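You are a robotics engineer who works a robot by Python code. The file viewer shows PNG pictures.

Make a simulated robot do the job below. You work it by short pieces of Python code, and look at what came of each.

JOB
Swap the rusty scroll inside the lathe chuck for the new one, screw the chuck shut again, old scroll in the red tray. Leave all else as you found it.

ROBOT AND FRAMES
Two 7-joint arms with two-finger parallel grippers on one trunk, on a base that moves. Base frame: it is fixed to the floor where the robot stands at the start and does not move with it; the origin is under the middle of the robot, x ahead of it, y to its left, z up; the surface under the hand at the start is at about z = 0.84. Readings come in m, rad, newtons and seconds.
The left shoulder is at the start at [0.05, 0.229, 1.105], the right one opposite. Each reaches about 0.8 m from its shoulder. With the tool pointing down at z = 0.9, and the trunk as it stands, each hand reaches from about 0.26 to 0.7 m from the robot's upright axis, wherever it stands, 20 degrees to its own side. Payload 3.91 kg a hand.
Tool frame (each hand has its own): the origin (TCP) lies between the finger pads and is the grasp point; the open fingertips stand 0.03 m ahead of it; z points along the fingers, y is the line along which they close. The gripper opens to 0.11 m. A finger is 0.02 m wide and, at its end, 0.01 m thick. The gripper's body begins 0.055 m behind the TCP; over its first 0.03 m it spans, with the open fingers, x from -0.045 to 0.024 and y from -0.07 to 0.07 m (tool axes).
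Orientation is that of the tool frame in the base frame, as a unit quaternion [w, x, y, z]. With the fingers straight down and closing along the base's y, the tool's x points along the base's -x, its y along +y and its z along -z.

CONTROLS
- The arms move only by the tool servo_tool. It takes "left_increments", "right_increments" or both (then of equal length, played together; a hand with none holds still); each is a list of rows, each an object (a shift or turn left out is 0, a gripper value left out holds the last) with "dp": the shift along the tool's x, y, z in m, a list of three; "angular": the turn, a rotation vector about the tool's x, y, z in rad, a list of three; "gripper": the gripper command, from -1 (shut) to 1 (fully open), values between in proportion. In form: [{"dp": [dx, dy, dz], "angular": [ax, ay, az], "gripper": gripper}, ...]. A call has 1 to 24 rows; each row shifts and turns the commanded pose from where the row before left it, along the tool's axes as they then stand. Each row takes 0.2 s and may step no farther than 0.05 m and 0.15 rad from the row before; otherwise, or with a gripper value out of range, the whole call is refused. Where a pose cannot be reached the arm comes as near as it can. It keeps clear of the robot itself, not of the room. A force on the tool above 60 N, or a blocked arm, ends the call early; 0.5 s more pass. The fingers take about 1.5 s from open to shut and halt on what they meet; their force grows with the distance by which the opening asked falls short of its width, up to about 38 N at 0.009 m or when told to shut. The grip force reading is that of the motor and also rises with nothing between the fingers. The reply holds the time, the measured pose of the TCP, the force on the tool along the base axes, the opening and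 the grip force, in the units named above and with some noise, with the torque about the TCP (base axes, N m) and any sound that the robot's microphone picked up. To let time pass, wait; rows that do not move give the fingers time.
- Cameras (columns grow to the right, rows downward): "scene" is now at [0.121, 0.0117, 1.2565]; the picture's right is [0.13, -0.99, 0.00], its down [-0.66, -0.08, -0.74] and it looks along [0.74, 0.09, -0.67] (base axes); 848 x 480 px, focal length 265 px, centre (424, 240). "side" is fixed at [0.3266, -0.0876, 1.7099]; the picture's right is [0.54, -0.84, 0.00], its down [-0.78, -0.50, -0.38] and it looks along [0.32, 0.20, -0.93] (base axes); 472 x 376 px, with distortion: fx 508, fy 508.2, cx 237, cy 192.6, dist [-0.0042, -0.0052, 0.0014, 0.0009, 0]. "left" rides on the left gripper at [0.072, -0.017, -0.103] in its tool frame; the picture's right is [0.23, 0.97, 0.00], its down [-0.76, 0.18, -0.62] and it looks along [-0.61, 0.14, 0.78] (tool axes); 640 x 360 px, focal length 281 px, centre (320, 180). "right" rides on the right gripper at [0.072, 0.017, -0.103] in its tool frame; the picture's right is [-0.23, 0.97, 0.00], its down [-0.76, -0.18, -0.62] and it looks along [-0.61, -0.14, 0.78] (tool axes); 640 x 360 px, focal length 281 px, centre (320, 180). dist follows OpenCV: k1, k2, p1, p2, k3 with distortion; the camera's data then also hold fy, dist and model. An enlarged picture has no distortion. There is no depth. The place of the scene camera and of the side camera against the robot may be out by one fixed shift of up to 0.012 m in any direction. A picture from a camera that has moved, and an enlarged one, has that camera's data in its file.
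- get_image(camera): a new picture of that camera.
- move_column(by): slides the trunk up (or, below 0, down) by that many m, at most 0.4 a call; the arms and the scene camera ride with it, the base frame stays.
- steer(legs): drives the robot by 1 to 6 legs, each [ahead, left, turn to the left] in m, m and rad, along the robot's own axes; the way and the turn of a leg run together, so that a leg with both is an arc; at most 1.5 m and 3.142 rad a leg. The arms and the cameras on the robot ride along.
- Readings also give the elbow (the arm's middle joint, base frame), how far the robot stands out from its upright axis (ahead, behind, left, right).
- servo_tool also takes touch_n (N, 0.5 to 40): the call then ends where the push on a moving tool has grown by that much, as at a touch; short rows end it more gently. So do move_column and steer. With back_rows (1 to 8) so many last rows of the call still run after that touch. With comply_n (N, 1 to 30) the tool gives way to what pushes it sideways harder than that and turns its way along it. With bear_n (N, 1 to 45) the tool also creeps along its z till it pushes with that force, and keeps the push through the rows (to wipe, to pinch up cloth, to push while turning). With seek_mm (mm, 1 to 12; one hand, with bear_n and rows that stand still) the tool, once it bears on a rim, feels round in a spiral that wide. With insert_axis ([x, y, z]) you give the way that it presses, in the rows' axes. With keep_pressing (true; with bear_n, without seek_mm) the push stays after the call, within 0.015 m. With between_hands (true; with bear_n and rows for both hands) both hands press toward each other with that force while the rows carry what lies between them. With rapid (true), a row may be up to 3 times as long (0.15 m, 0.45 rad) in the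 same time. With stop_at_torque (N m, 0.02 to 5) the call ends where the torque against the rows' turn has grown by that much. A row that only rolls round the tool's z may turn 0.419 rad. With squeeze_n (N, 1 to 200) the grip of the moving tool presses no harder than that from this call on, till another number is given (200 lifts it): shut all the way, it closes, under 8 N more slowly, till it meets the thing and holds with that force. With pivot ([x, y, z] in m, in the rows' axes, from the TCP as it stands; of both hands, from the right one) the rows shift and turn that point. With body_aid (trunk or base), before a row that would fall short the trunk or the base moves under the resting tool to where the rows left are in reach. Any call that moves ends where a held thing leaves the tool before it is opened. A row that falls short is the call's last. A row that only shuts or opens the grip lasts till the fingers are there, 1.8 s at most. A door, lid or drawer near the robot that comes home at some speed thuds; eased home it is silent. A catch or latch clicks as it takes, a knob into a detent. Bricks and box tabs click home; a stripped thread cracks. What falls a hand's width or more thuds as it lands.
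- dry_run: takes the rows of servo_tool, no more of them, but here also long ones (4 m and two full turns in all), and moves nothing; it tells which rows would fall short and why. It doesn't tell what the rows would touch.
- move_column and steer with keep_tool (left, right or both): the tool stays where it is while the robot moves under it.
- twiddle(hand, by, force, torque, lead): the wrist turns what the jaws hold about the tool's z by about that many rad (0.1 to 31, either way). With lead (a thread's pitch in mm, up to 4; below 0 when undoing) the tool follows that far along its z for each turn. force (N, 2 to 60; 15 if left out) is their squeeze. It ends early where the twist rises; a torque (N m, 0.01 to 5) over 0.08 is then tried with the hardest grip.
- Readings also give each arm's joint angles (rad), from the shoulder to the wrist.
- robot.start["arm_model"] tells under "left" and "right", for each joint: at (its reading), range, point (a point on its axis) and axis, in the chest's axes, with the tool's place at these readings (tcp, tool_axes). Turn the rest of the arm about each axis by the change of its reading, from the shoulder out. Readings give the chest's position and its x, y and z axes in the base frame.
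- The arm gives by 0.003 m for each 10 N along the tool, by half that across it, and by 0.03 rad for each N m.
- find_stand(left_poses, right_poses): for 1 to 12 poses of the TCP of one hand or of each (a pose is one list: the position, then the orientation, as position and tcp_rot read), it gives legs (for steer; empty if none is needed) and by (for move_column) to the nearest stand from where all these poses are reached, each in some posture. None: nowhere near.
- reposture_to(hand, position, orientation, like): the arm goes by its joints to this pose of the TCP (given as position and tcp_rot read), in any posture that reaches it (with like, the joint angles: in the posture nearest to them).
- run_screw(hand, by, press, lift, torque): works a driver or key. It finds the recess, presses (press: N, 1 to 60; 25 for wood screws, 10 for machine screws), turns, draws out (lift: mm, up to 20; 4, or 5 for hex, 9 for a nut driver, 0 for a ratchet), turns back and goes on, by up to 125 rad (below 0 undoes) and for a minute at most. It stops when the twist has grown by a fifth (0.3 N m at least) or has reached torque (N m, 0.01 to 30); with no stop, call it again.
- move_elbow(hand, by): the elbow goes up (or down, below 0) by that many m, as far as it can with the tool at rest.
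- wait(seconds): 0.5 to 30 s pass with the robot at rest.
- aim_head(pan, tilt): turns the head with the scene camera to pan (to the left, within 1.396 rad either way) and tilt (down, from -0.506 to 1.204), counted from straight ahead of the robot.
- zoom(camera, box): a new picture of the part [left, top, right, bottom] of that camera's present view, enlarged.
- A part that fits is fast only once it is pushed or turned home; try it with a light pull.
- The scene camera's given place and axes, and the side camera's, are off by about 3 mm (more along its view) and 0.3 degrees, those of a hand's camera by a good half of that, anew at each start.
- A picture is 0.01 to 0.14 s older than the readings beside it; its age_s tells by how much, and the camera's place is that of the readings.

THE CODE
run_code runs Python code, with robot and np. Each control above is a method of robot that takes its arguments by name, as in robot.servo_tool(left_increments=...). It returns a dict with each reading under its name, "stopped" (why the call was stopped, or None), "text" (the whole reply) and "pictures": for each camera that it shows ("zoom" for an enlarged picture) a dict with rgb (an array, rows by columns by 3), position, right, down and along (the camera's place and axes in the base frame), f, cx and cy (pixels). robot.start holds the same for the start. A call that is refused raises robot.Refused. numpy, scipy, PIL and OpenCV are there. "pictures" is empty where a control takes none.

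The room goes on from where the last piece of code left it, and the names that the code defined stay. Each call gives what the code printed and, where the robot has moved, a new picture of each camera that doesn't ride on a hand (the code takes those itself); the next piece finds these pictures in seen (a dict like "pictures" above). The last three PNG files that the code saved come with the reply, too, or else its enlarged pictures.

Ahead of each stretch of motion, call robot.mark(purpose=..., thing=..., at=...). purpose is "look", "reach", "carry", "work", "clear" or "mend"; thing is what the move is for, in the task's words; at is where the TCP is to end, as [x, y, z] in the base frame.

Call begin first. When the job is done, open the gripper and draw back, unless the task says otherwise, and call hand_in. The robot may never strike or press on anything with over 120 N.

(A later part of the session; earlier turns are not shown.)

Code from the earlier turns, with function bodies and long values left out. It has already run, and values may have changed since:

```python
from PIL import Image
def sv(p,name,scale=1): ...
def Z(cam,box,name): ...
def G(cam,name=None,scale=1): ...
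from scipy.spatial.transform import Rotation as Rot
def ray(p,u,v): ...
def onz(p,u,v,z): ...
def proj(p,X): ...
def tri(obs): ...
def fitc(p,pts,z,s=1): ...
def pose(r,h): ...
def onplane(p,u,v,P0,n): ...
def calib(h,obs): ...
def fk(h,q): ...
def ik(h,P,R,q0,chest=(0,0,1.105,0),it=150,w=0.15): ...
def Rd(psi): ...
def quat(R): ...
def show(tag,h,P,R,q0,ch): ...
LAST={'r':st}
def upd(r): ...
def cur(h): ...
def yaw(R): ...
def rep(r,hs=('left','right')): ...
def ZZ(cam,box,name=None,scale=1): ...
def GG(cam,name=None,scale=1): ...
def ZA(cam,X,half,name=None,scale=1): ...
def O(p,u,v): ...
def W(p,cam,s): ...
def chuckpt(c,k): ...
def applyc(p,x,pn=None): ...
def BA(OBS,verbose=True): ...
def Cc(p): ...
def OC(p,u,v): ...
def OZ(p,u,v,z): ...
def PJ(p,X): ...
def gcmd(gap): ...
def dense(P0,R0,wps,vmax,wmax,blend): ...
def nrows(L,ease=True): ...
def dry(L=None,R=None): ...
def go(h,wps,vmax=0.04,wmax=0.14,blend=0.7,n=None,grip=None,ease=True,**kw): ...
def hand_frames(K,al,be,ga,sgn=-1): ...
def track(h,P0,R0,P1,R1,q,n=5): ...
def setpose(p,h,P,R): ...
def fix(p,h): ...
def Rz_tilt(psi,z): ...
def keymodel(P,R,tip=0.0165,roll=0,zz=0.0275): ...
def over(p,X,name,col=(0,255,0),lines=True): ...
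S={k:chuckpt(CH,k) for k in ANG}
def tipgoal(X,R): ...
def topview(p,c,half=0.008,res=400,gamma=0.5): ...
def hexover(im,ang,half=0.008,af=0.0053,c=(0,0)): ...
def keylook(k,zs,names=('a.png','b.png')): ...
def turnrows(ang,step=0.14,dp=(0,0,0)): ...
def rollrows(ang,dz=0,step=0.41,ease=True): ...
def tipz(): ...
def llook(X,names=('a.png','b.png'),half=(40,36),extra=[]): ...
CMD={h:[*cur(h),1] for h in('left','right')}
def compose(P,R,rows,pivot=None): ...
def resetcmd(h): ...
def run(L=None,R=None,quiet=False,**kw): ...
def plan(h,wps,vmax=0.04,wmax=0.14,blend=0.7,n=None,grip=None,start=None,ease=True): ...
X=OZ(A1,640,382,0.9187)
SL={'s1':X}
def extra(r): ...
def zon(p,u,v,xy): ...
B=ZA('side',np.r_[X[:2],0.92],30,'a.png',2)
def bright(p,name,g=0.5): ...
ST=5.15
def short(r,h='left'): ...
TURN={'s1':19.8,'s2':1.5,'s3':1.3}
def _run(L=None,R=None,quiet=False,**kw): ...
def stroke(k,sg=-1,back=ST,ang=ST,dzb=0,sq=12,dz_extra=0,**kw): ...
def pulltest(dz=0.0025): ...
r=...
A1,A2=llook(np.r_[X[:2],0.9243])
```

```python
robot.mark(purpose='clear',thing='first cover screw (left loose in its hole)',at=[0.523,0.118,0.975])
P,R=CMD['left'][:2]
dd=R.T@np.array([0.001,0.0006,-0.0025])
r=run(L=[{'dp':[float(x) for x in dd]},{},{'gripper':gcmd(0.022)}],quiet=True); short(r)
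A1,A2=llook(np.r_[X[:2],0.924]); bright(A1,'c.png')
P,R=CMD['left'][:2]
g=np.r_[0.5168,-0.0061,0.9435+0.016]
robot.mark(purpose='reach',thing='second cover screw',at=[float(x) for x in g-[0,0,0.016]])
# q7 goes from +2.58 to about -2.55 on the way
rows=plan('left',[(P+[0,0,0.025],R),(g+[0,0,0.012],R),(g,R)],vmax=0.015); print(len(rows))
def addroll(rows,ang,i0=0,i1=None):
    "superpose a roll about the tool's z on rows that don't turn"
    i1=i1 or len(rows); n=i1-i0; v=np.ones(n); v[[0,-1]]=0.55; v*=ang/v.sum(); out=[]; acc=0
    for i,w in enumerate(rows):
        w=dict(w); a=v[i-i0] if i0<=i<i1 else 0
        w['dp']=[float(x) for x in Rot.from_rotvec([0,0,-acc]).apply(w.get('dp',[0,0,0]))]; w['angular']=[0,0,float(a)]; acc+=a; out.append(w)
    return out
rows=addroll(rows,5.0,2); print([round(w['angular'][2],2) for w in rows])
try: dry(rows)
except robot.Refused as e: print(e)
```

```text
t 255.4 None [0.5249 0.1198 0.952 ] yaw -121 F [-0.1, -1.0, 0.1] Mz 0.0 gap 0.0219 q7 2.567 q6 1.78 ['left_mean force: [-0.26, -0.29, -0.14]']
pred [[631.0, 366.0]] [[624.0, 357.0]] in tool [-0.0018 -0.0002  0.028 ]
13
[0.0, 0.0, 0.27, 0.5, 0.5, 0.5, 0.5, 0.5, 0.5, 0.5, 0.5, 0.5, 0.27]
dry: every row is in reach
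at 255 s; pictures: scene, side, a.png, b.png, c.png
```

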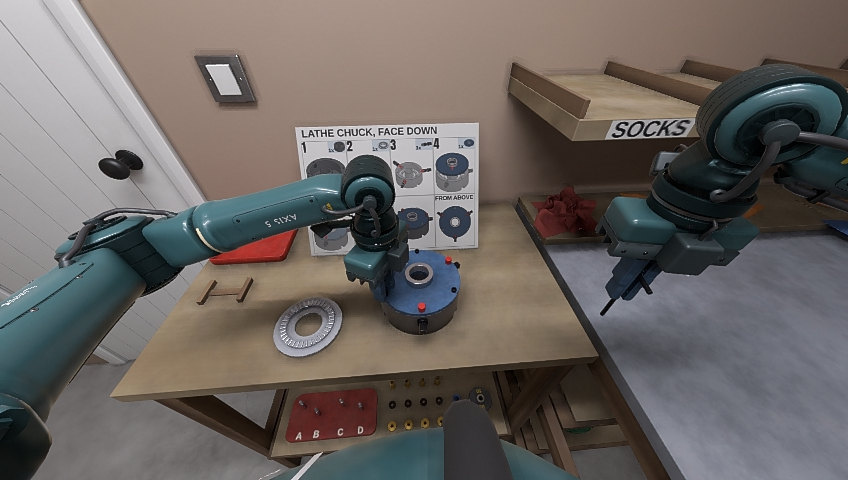

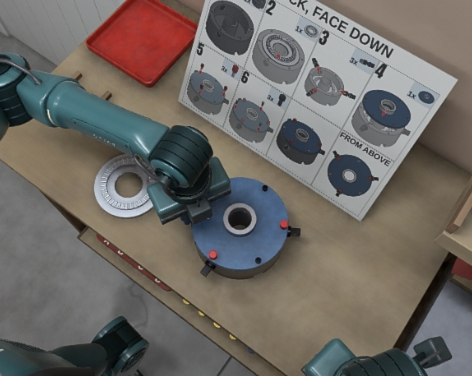

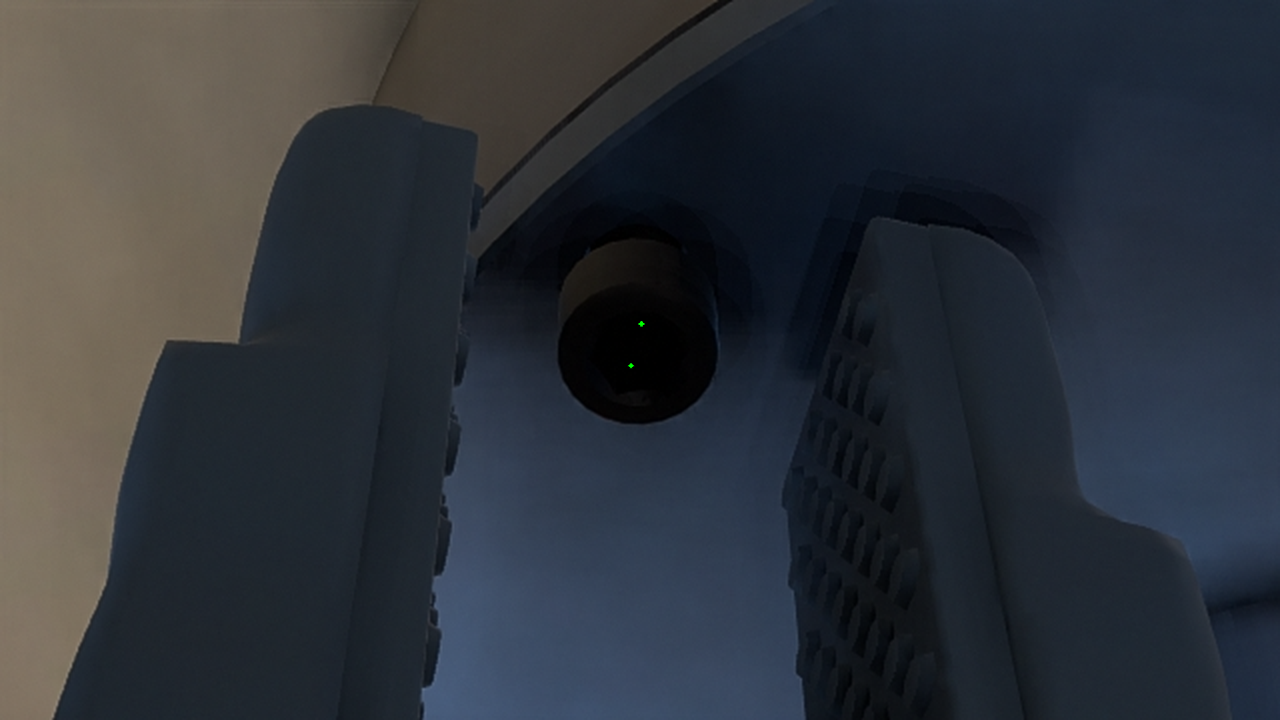

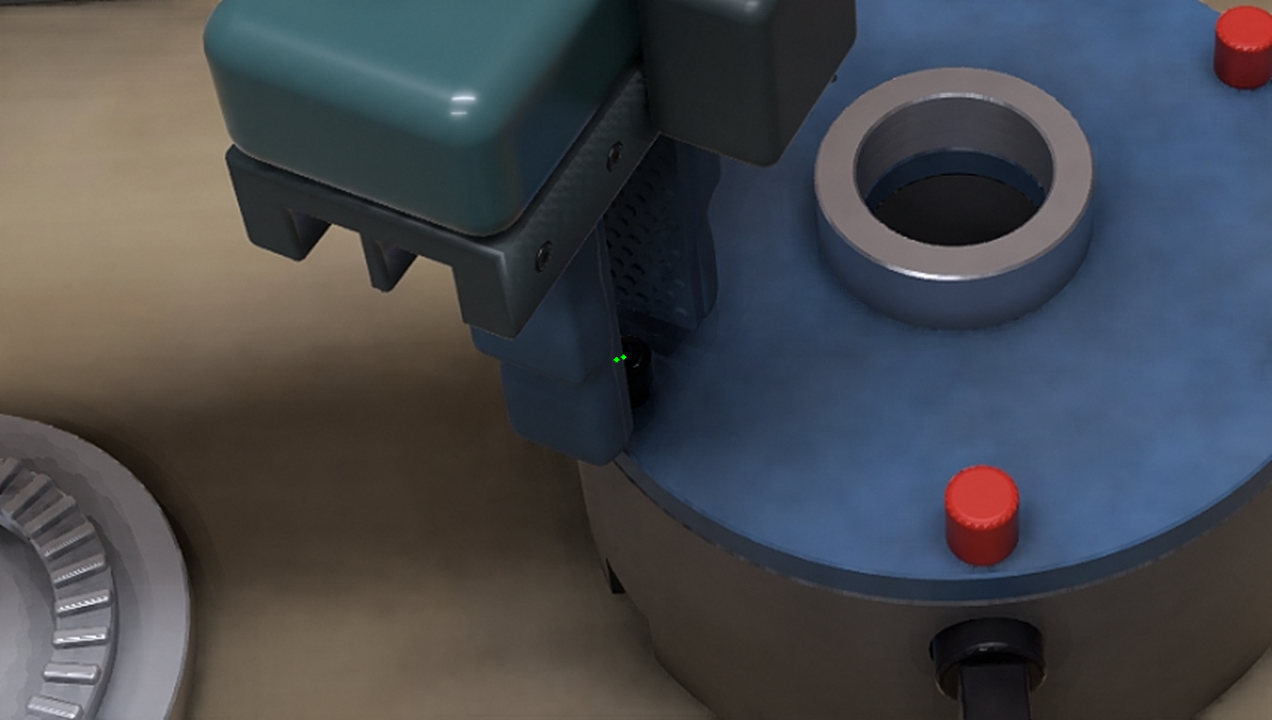

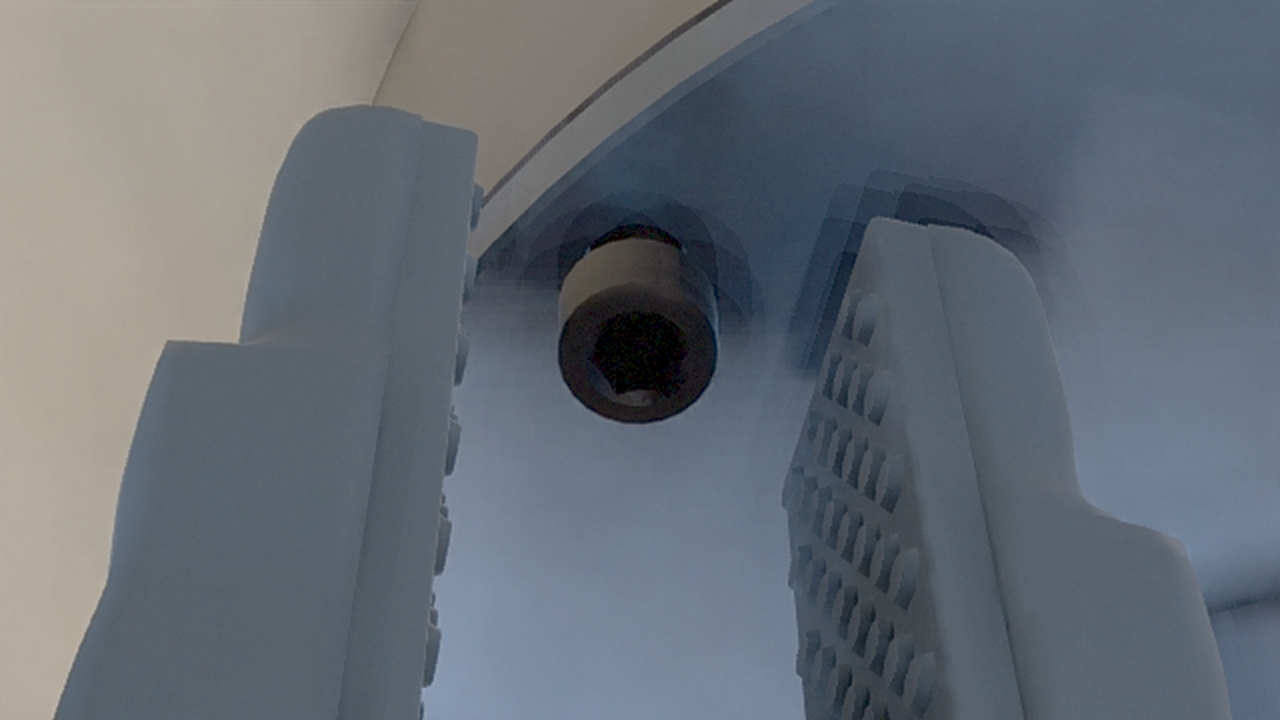

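```python
def hop(h,g,roll,up=0.025,n=None,grip=None,skip=2,R1=None):
    P,R=CMD[h][:2]; n=n or max(8,int(np.ceil(abs(roll)/0.41+0.9))+skip)
    zt=max(P[2]+up,g[2]+0.008)
    rows=plan(h,[(np.r_[P[:2],zt],R),(np.r_[g[:2],zt],R),(g,R)],vmax=0.02,n=n,grip=grip)
    rows=addroll(rows,roll,skip)
    if R1 is not None:  # straighten the lean in the first rows
        pass
    return rows
g=np.r_[0.5168,-0.0061,0.9435+0.016]
rows=hop('left',g,5.1)
try:
    r=run(L=rows)
except robot.Refused as e: print('refused',e)
A1,A2=llook(S['s2']); bright(A1,'c.png')
```

```text
refused row 3 steps farther than a row can; nothing moved
pred [[628.0, 359.0]] [[630.0, 358.0]] in tool [-0.112   0.0584  0.0327]
at 255 s; pictures: scene, side, a.png, b.png, c.png
```

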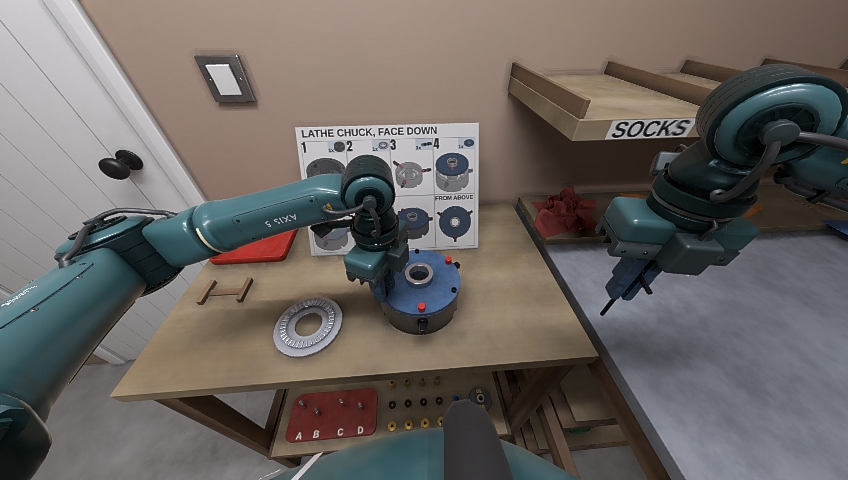

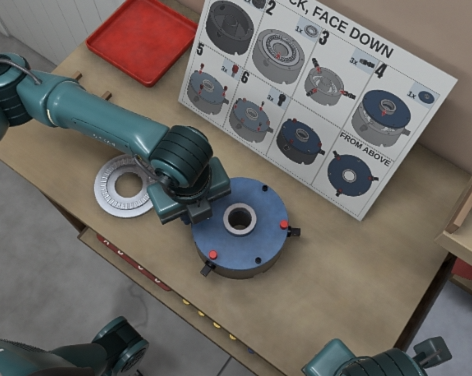

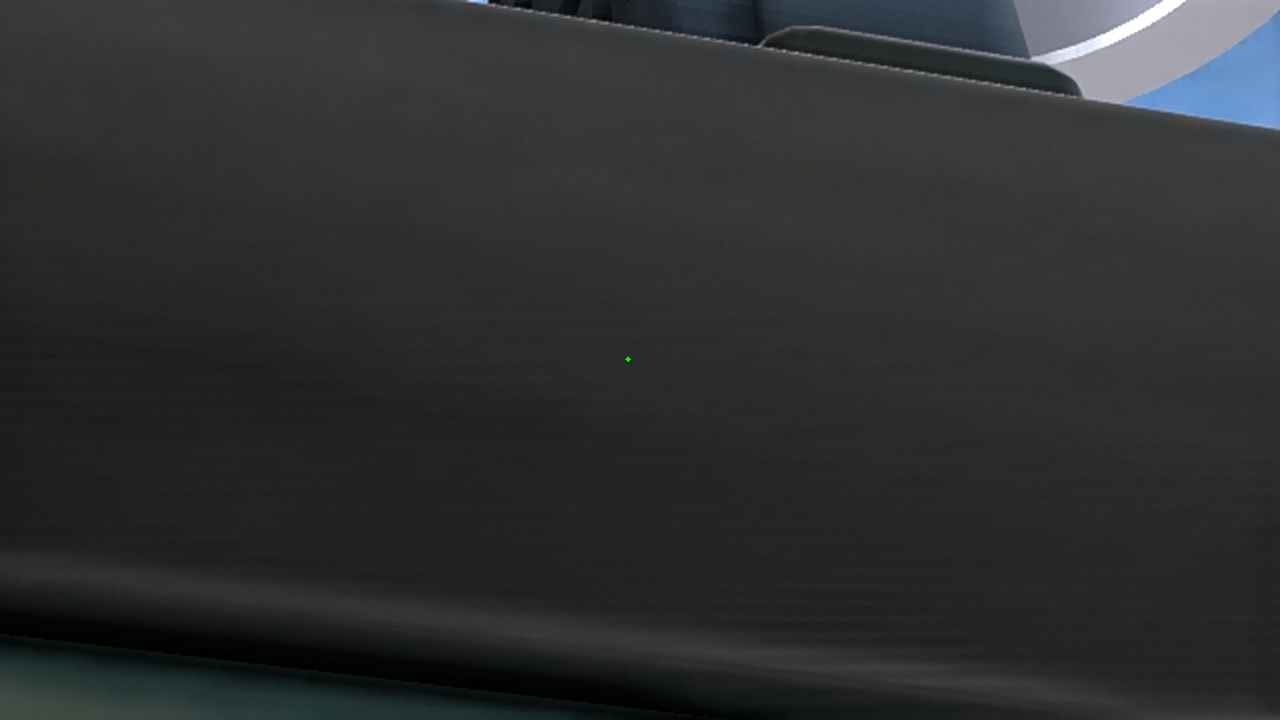

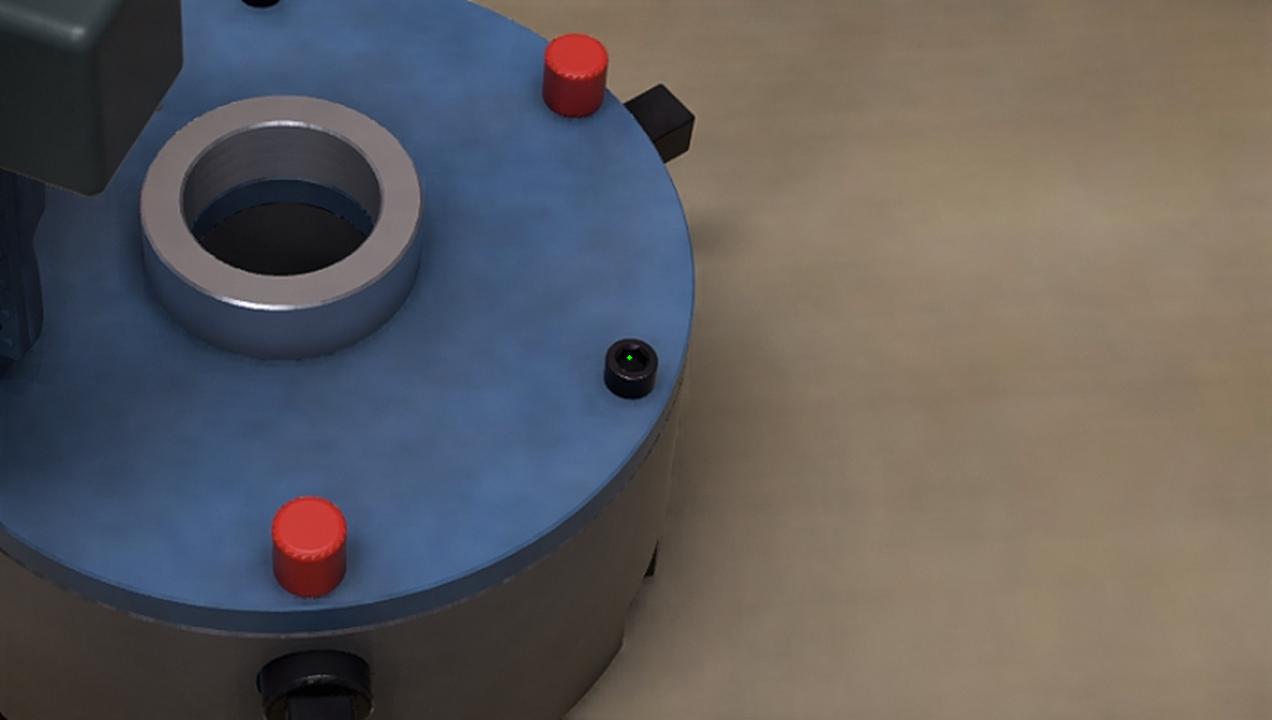

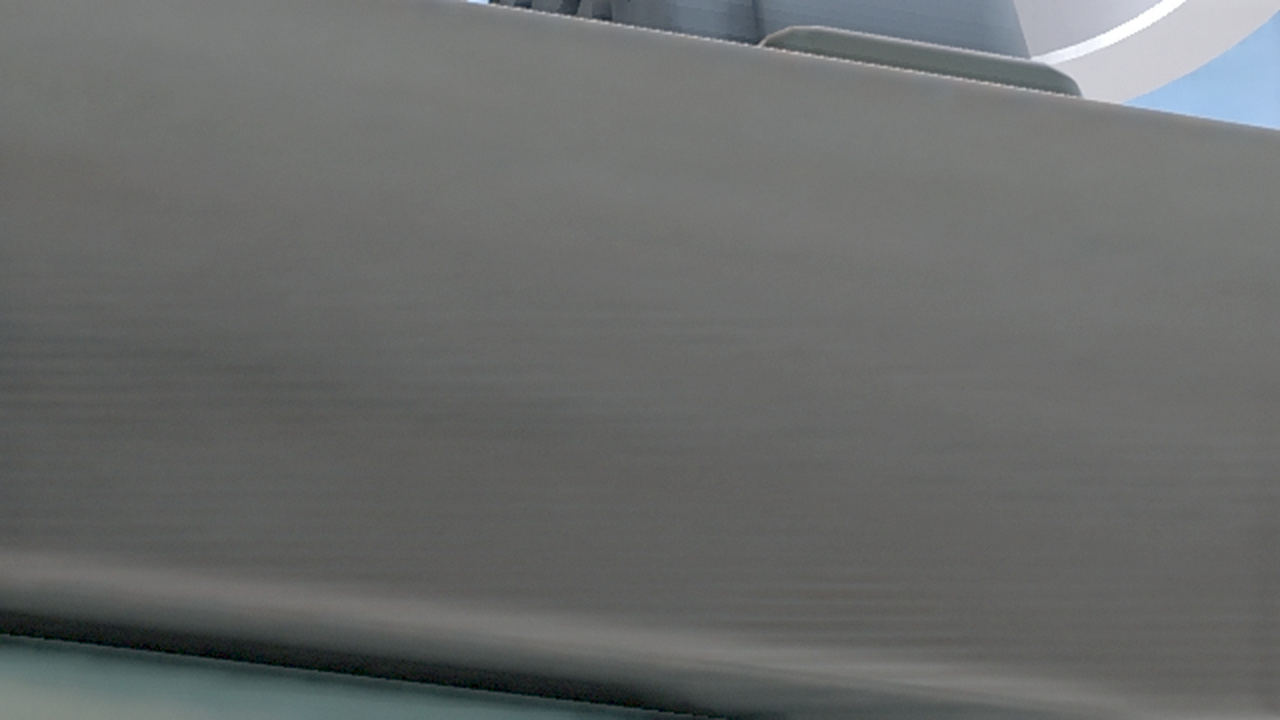

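```python
def llook(X,half=40,scene=False,extra_=[],g=0.6):
    P,R=cur('left'); A1=ZA('left',X,half,None,1.25)
    M=[P+np.array([[0,0,0.03],[0,0,0.03+max(P[2]-0.03-X[2],0)]])@R.T,np.array(X)[None]]+extra_
    B=dict(A1); B['rgb']=(255*(np.asarray(A1['rgb'])/255.)**g).astype(np.uint8); over(B,M,'a.png'); A2=None
    if scene: A2=ZA('scene',X,36,None,1); over(A2,M,'b.png')
    print('pred',PJ(A1,X).round(0).tolist(),PJ(A2,X).round(0).tolist() if scene else '','in tool',R.T@(X-P))
    return A1,A2
r=run(L=rows,rapid=True)
A1,_=llook(S['s2'])
C7=ZA('scene',S['s1'],30,None,1); over(C7,[S['s1']+np.array([[0,0,z] for z in(0,0.002,0.004,0.006)])],'b.png')
```

```text
t 259.0 stopped None
  left [ 0.5173 -0.0064  0.9608] yaw -53.1 z [ 0.0134  0.0045 -0.9999] F [-0.1, 0.8, -0.5] M [-0.04, 0.02, 0.01] gap 0.0219 gf 0.1 q [ 1.48  0.24 -1.52  1.63 -1.67  1.61 -2.42]
   track err mm [ 0.5 -0.3  1.3] mrad [-2. -2. -2.] n 8
pred [[395.0, 229.0]]  in tool [0.0002 0.     0.0425]
at 259 s; pictures: scene, side, a.png, b.png
```

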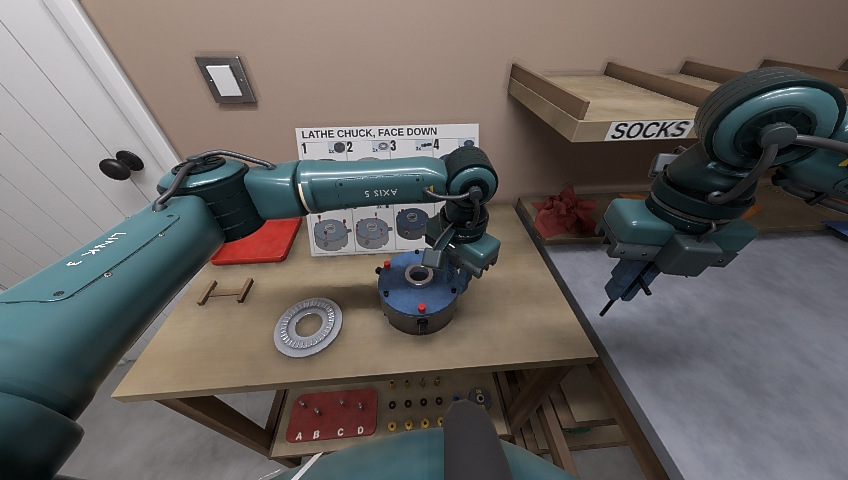

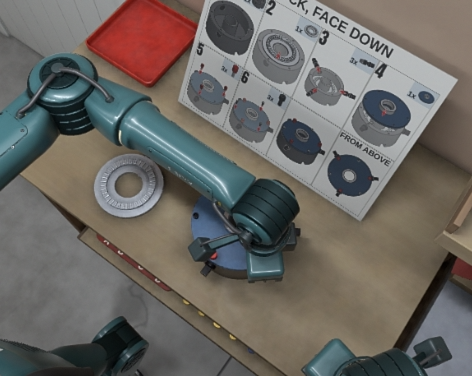

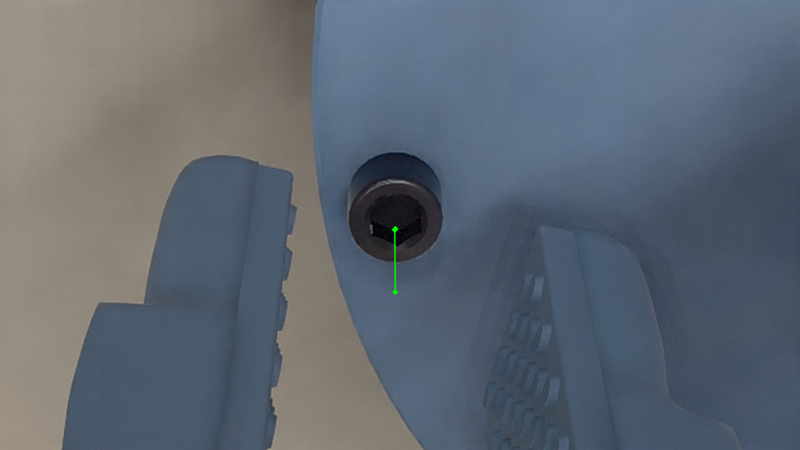

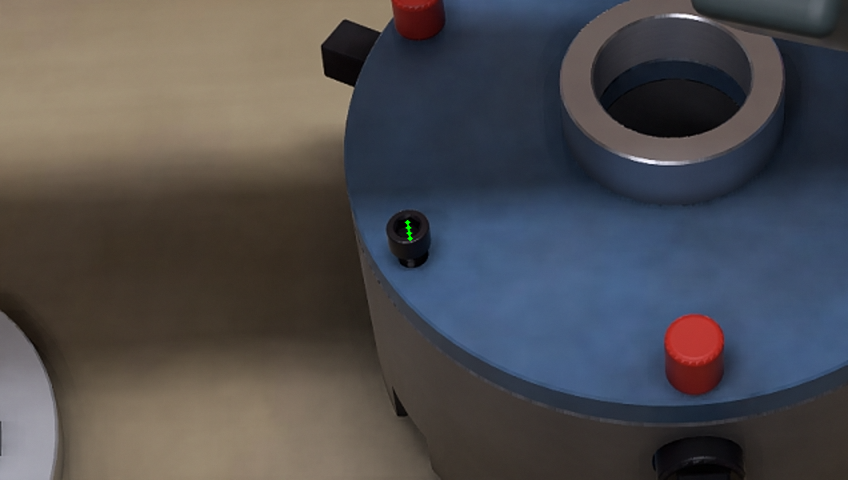

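```python
X=OZ(A1,396,220,0.9187); print(X); SL['s2']=X
robot.mark(purpose='work',thing='second cover screw (unscrew)',at=[float(X[0]),float(X[1]),0.948])
r=go('left',[(np.r_[X[:2],0.9440],Rd(-56))],vmax=0.007,grip=0.018)
def unscrew(k,n=5):
    for i in range(n):
        r=stroke(k,back=0 if i==0 else ST,stop_at_torque=0.15)
        if r['stopped'] or np.linalg.norm(r['left_wrist_force'])>12: return r
    return pulltest()
r=unscrew('s2')
A1,_=llook(np.r_[X[:2],0.924])
```

```text
[ 0.5169 -0.0053  0.9187]
t 260.1 stopped None
  left [ 0.5168 -0.0062  0.9445] yaw -55.7 z [ 0.0053 -0.0028 -1.    ] F [-0.1, -0.6, 0.3] M [0.0, 0.03, 0.03] gap 0.0183 gf 0.1 q [ 1.45  0.25 -1.54  1.63 -1.69  1.58 -2.48]
   track err mm [-0.1 -0.9  0.5] mrad [-3. -5.  5.] n 8
  t 261.1 None [ 0.5172 -0.0059  0.9446] yaw -56 F [-0.2, 1.0, -0.1] Mz 0.0 gap 0.0089 q7 -2.477 q6 1.58 ['left_mean force: [0.64, -0.08, 0.21]']
  t 264.4 None [ 0.517  -0.0054  0.9445] yaw -121 F [1.4, -3.9, 1.1] Mz 0.0 gap 0.0085 q7 2.635 q6 1.765 []
s2 turns out 1.06
  t 269.3 None [ 0.5161 -0.0049  0.9442] yaw -56 F [0.0, -0.2, -0.6] Mz 0.03 gap 0.0086 q7 -2.478 q6 1.557 []
  t 272.6 None [ 0.5174 -0.0047  0.9459] yaw -121 F [2.0, -1.0, 0.5] Mz 0.01 gap 0.0086 q7 2.637 q6 1.754 []
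s2 turns out 1.88
  t 277.4 None [ 0.5167 -0.0047  0.9469] yaw -56 F [-0.8, -0.9, 0.3] Mz -0.06 gap 0.0086 q7 -2.477 q6 1.559 []
  t 280.6 None [ 0.517  -0.0055  0.948 ] yaw -121 F [1.8, 1.0, 0.8] Mz 0.03 gap 0.0085 q7 2.641 q6 1.752 []
s2 turns out 2.70
  t 285.2 None [ 0.5174 -0.0052  0.9473] yaw -56 F [0.5, 3.4, 0.5] Mz 0.01 gap 0.0087 q7 -2.482 q6 1.562 []
  t 288.4 None [ 0.5183 -0.0065  0.9482] yaw -121 F [2.1, -0.5, -3.1] Mz -0.02 gap 0.0086 q7 2.639 q6 1.749 []
s2 turns out 3.52
  t 292.9 None [ 0.5151 -0.0057  0.9498] yaw -56 F [0.2, 0.7, -0.4] Mz 0.05 gap 0.0088 q7 -2.482 q6 1.559 []
  t 296.1 None [ 0.5174 -0.006   0.9495] yaw -121 F [2.8, -2.4, 0.2] Mz 0.02 gap 0.0088 q7 2.642 q6 1.745 []
s2 turns out 4.34
  t 296.9 None [ 0.5176 -0.0061  0.9496] yaw -121 F [0.0, -0.9, -7.2] Mz -0.04 gap 0.0087 q7 2.634 q6 1.749 ['left_mean force: [-0.33, -0.48, -6.18]']
pred [[395.0, 231.0]]  in tool [ 0.0005 -0.001   0.0256]
at 297 s; pictures: scene, side, a.png
```

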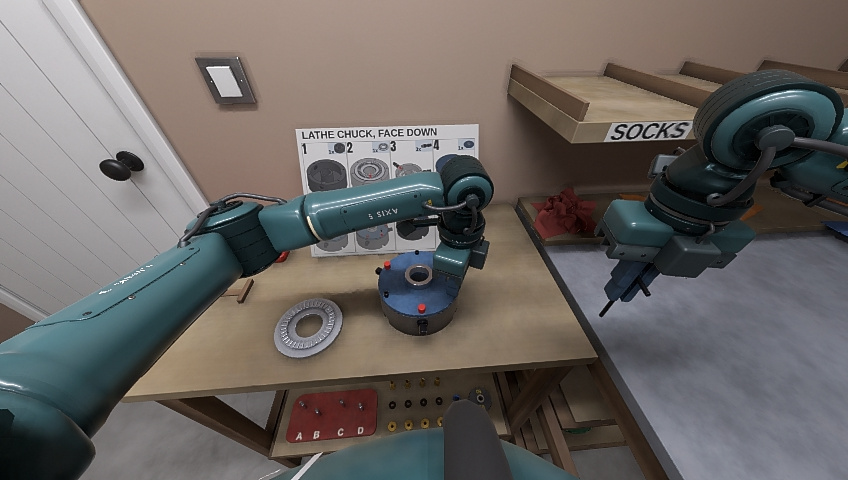

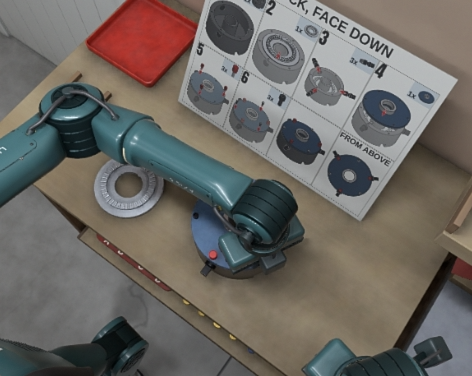

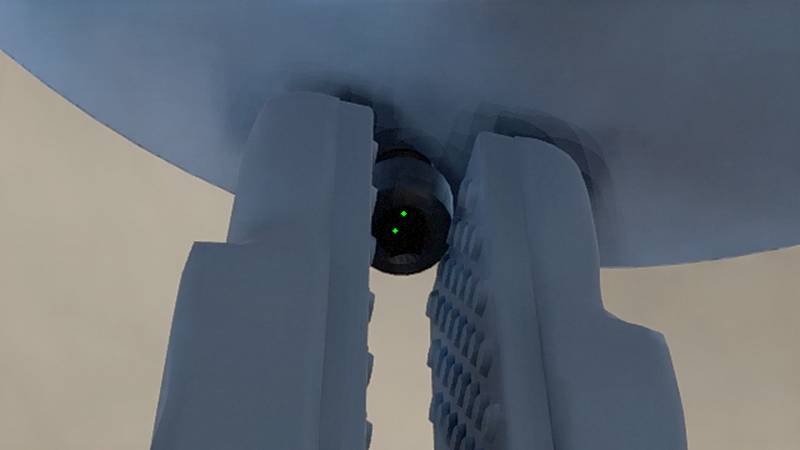

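```python
r=run(L=[{'dp':[0,0,0.0025],'gripper':gcmd(0.017)}],quiet=True)
r=stroke('s2',stop_at_torque=0.15)
r=pulltest()
A1,_=llook(np.r_[X[:2],0.924])
```

```text
t 301.7 None [ 0.5173 -0.0062  0.9499] yaw -56 F [-0.7, 0.5, 0.3] Mz -0.01 gap 0.0086 q7 -2.48 q6 1.559 []
  t 304.9 None [ 0.5173 -0.0053  0.9505] yaw -121 F [1.0, 1.1, 0.2] Mz -0.01 gap 0.0086 q7 2.641 q6 1.745 []
s2 turns out 5.16
  t 305.7 None [ 0.5168 -0.0066  0.9528] yaw -121 F [1.0, 0.1, -0.4] Mz -0.01 gap 0.0086 q7 2.637 q6 1.749 ['left_mean force: [-0.11, -0.36, -0.22]']
pred [[395.0, 230.0]]  in tool [ 0.0013 -0.0006  0.0288]
at 306 s; pictures: scene, side, a.png
```

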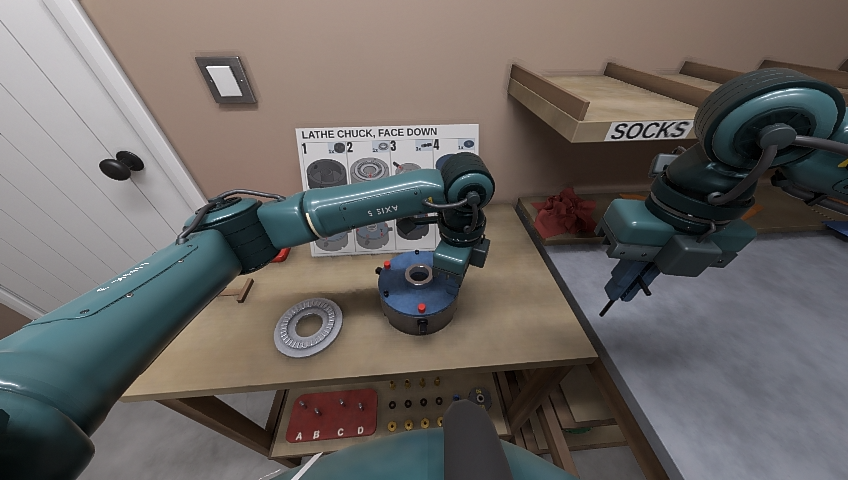

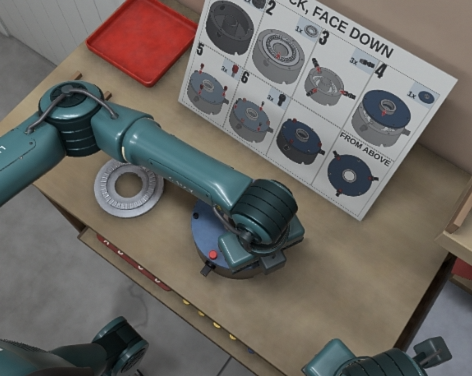

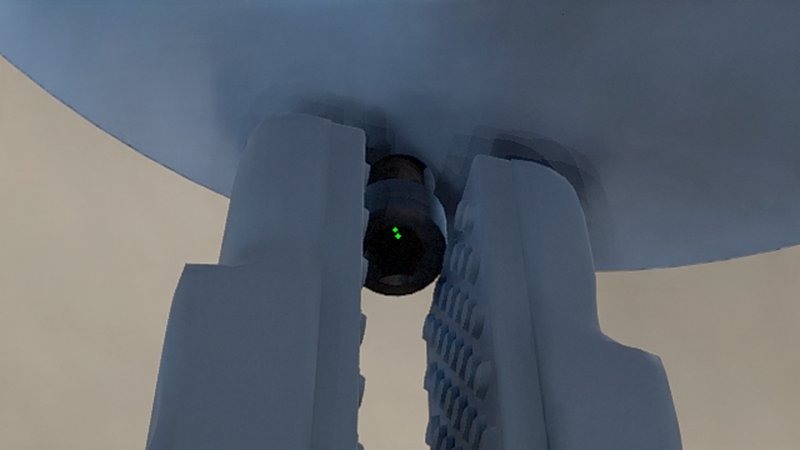

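```python
def chest():
    r=LAST['r']; return (*r['chest position'],r['robot x, y, heading'][2])
def q7at(h,P,R):
    q0=np.array(LAST['r'][h+'_joint angles']); best=None
    for q7 in(-2,0,2):
        q0[6]=q7; q,ep,er=ik(h,P,R,q0,chest())
        if best is None or ep+er<best[1]-1e-3: best=(q,ep+er)
    return best[0]
robot.mark(purpose='clear',thing='second cover screw (left loose in its hole)',at=[0.517,-0.006,0.975])
r=run(L=[{'dp':[0,0,0.0025]},{'gripper':gcmd(0.022)}],quiet=True); short(r)
g=np.r_[0.629,0.0502,0.9435+0.016]
q=q7at('left',g,Rd(60)); psi0=60+np.degrees(-2.55-q[6]); print(q,psi0)
roll=np.radians(yaw(CMD['left'][1])%360-psi0); print(roll)
robot.mark(purpose='reach',thing='third cover screw',at=[float(x) for x in g-[0,0,0.016]])
r=run(L=hop('left',g,roll,up=0.028),rapid=True)
A1,_=llook(S['s3'])
```

```text
t 306.4 None [ 0.5171 -0.0061  0.9518] yaw -121 F [-0.1, -0.2, 0.0] Mz 0.01 gap 0.0221 q7 2.635 q6 1.745 []
[ 1.2835  0.3164 -1.1843  1.3623 -1.9063  1.7905 -0.8783] -35.78276345422975
4.796804290718572
t 309.9 stopped None
  left [0.6293 0.05   0.9586] yaw -36.1 z [-0.0019  0.0006 -1.    ] F [0.0, -0.2, 0.4] M [-0.01, -0.01, -0.01] gap 0.0221 gf 0.0 q [ 1.48  0.36 -1.49  1.36 -1.66  1.6  -2.51]
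   track err mm [ 0.3 -0.2 -0.9] mrad [ 2.  2. -6.] n 8
pred [[397.0, 229.0]]  in tool [ 0.     -0.0001  0.0403]
at 310 s; pictures: scene, side, a.png
```

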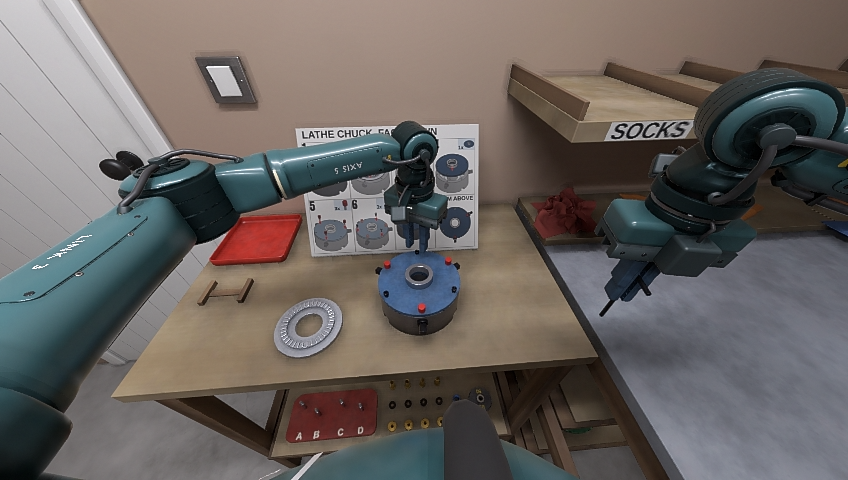

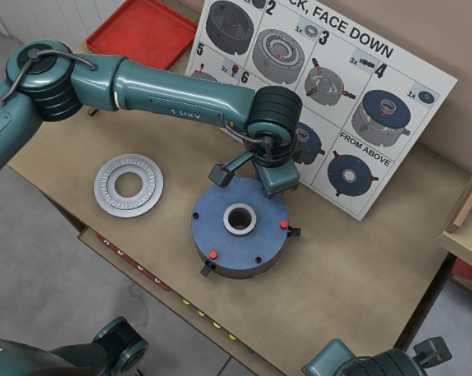

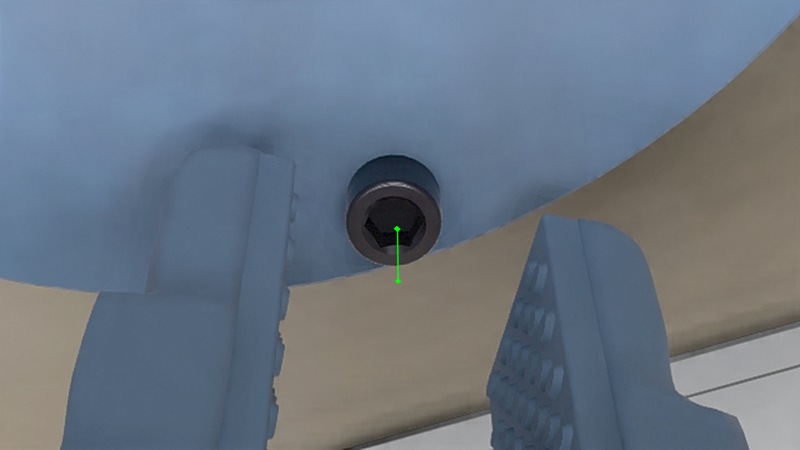

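```python
X=OZ(A1,394,223,0.9187); print(X); SL['s3']=X
robot.mark(purpose='work',thing='third cover screw (unscrew)',at=[float(X[0]),float(X[1]),0.949])
r=go('left',[(np.r_[X[:2],0.9440],Rd(-37))],vmax=0.007,grip=0.018,quiet=True); short(r)
r=unscrew('s3',6)
A1,_=llook(np.r_[X[:2],0.924])
```

```text
[0.6282 0.05   0.9187]
  t 311.2 None [0.6273 0.0502 0.9435] yaw -37 F [-0.3, 0.4, -0.2] Mz 0.0 gap 0.0189 q7 -2.527 q6 1.574 []
  t 312.4 None [0.6275 0.0506 0.9436] yaw -37 F [0.3, 0.4, 0.2] Mz -0.01 gap 0.0088 q7 -2.527 q6 1.574 ['left_mean force: [0.11, 0.11, -0.14]']
  t 315.6 None [0.628  0.0507 0.9456] yaw -102 F [0.5, 1.8, -2.9] Mz -0.02 gap 0.0087 q7 2.59 q6 1.738 []
s3 turns out 1.03
  t 320.4 None [0.6279 0.0505 0.9456] yaw -37 F [0.6, 1.0, -0.5] Mz 0.0 gap 0.0088 q7 -2.529 q6 1.569 []
  t 323.7 None [0.6283 0.0506 0.9459] yaw -101 F [2.3, -0.4, -2.9] Mz -0.01 gap 0.0087 q7 2.601 q6 1.733 []
s3 turns out 1.85
  t 328.2 None [0.6286 0.0503 0.9482] yaw -37 F [0.6, 1.1, 1.1] Mz -0.01 gap 0.0089 q7 -2.519 q6 1.576 []
  t 331.4 None [0.6285 0.0512 0.949 ] yaw -102 F [3.1, -1.0, 1.2] Mz -0.02 gap 0.0081 q7 2.594 q6 1.735 []
s3 turns out 2.67
  t 335.9 None [0.628  0.0514 0.9485] yaw -37 F [1.1, 0.9, 0.2] Mz 0.0 gap 0.0089 q7 -2.524 q6 1.578 []
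  t 339.1 None [0.6285 0.0513 0.9493] yaw -102 F [3.4, -1.0, -0.4] Mz -0.04 gap 0.009 q7 2.601 q6 1.735 []
s3 turns out 3.49
  t 343.4 None [0.6281 0.0513 0.9495] yaw -37 F [-0.5, 1.1, 1.0] Mz -0.01 gap 0.0092 q7 -2.524 q6 1.578 []
  t 346.6 None [0.6285 0.0501 0.9516] yaw -102 F [2.8, -3.2, -0.2] Mz 0.02 gap 0.008 q7 2.597 q6 1.731 []
s3 turns out 4.31
  t 351.9 None [0.6264 0.0498 0.9516] yaw -37 F [0.3, 2.8, -0.6] Mz -0.03 gap 0.0075 q7 -2.522 q6 1.58 []
  t 355.1 None [0.6274 0.0508 0.9521] yaw -102 F [0.5, 2.7, 0.4] Mz 0.0 gap 0.0075 q7 2.602 q6 1.73 []
s3 turns out 5.12
  t 356.0 None [0.6287 0.0498 0.9529] yaw -102 F [0.4, 1.0, -0.6] Mz -0.02 gap 0.0075 q7 2.597 q6 1.731 ['left_mean force: [1.16, 1.13, -0.51]']
pred [[395.0, 229.0]]  in tool [ 0.     -0.0006  0.0289]
at 356 s; pictures: scene, side, a.png
```

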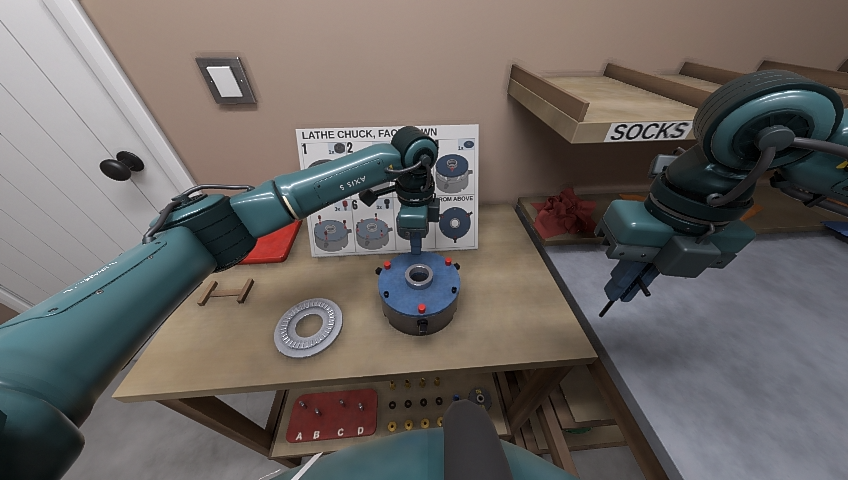

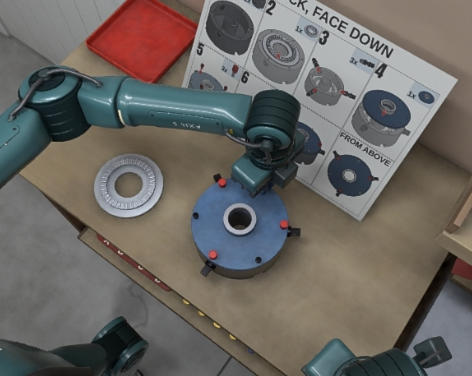

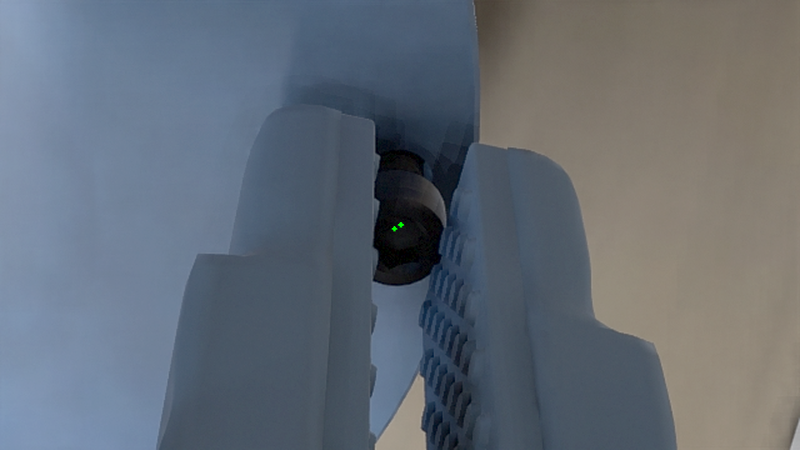

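```python
robot.mark(purpose='clear',thing='third cover screw (left loose in its hole)',at=[0.628,0.05,0.975])
r=run(L=[{'dp':[0,0,0.002]},{'gripper':gcmd(0.022)}],quiet=True); short(r)
CC=np.array([0.5568,0.0541])
P,R=CMD['left'][:2]
robot.mark(purpose='reach',thing='chuck cover (hub)',at=[float(CC[0]),float(CC[1]),0.9445])
r=go('left',[(P+[0,0,0.028],R),(np.r_[CC,0.982],Rd(176.7)),(np.r_[CC,0.968],Rd(176.7))],vmax=0.02,grip=(0.072,0.12))
a=GG('left',None,1.25)
def circ(c,rad,z,n=73): t=np.linspace(0,2*np.pi,n); return np.c_[c[0]+rad*np.cos(t),c[1]+rad*np.sin(t),np.full(n,z)]
a=ZA('left',np.r_[CC,0.925],85,None,1.6)
over(a,[circ(CC,0.027,0.9285),circ(CC,0.019,0.9285)],'a.png')
C8=ZA('scene',np.r_[CC,0.91],42,None,1.3); over(C8,[circ(CC,0.08,0.9123)]+[S[k][None] for k in S],'b.png')
```

```text
t 356.7 None [0.628  0.0496 0.9527] yaw -102 F [0.0, -0.3, -0.4] Mz -0.02 gap 0.0216 q7 2.595 q6 1.733 []
t 360.0 stopped None
  left [0.5569 0.0553 0.9701] yaw 176.9 z [-0.006   0.0002 -1.    ] F [0.4, 0.0, -0.3] M [0.0, -0.02, 0.0] gap 0.0718 gf 0.1 q [ 1.35  0.41 -1.33  1.68 -1.75  1.74  1.44]
   track err mm [0.1 1.2 2.1] mrad [0. 6. 4.] n 8
at 360 s; pictures: scene, side, a.png, b.png
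```

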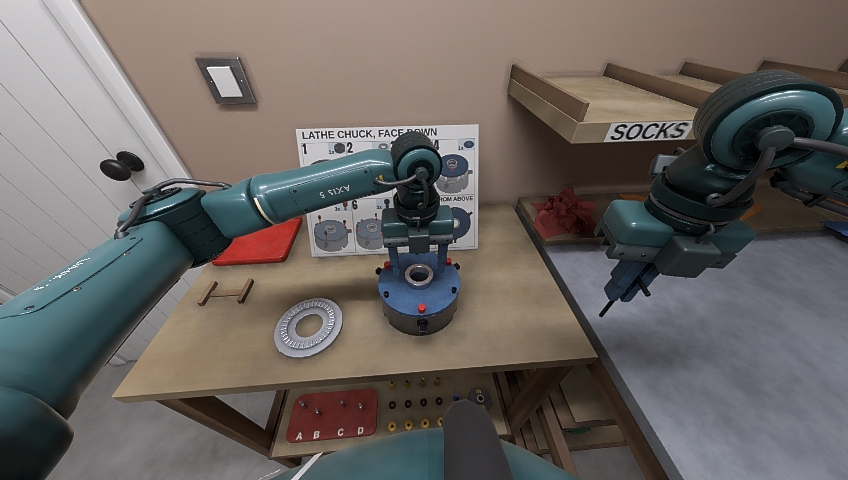

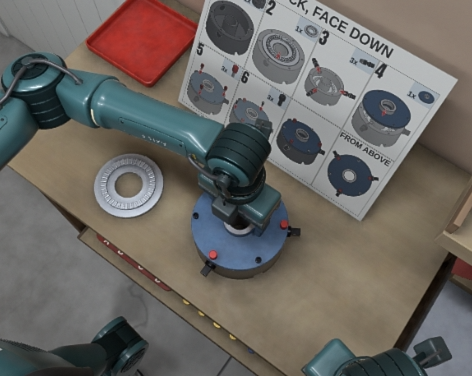

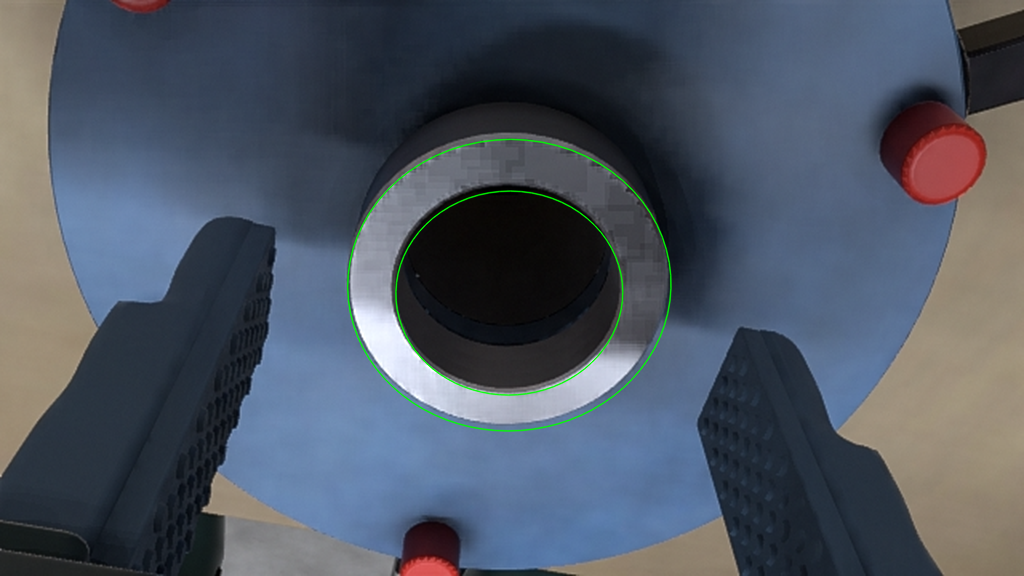

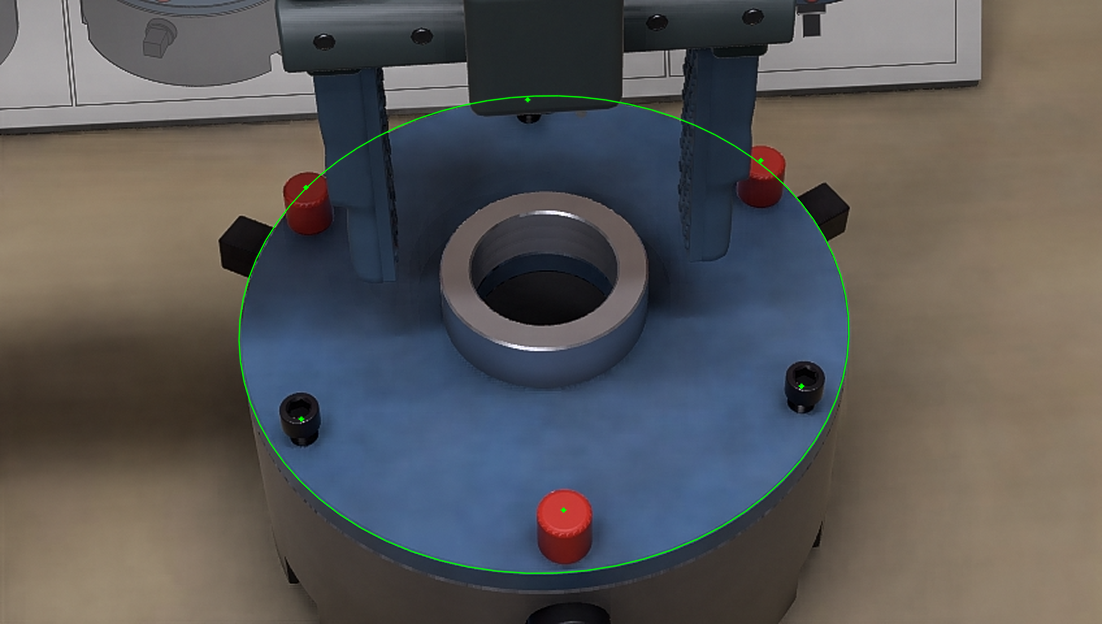

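```python
r=go('left',[(np.r_[CC+[0.0005,0],0.9450],Rd(176.7))],vmax=0.009,grip=0.064,quiet=True); short(r)
r=run(L=[{'gripper':-1}],squeeze_n=30)
COVERGRIP=(cur('left'),(CMD['left'][0].copy(),CMD['left'][1].copy()))
CG0=GG('left')
robot.mark(purpose='work',thing='chuck cover (lift off)',at=[float(CC[0]),float(CC[1]),0.975])
r=run(L=[{'dp':[0,0,-0.0012]}]*10+[{}]*2,touch_n=18)
C8=ZA('scene',np.r_[CC,0.91],42,'b.png',1.3)
```

```text
t 361.3 None [0.5561 0.0535 0.9469] yaw 177 F [-0.3, -0.7, 0.3] Mz -0.01 gap 0.0643 q7 1.424 q6 1.703 []
t 362.3 stopped None
  left [0.5562 0.054  0.9466] yaw 176.9 z [-0.0059  0.0022 -1.    ] F [0.0, 3.9, 0.0] M [0.0, 0.03, -0.03] gap 0.0522 gf 30.0 q [ 1.32  0.41 -1.35  1.67 -1.79  1.7   1.42]
  >> ['left_mean force: [0.08, 1.27, -0.14]', 'right_mean force: [-0.09, 0.19, -0.16]']
   track err mm [-0.9 -0.   1.4] mrad [2. 5. 3.] n 8
t 365.5 stopped None
  left [0.5566 0.0542 0.9584] yaw 176.9 z [-0.0059  0.0022 -1.    ] F [-0.7, -0.6, -14.0] M [0.01, -0.03, -0.01] gap 0.0522 gf 30.6 q [ 1.34  0.41 -1.34  1.68 -1.77  1.72  1.43]
  >> ['left_mean force: [-0.12, 0.14, -13.53]', 'right_mean force: [-0.16, 0.16, -0.06]']
   track err mm [-0.6  0.2  1.2] mrad [2. 5. 3.] n 8
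at 366 s; pictures: scene, side, b.png
```

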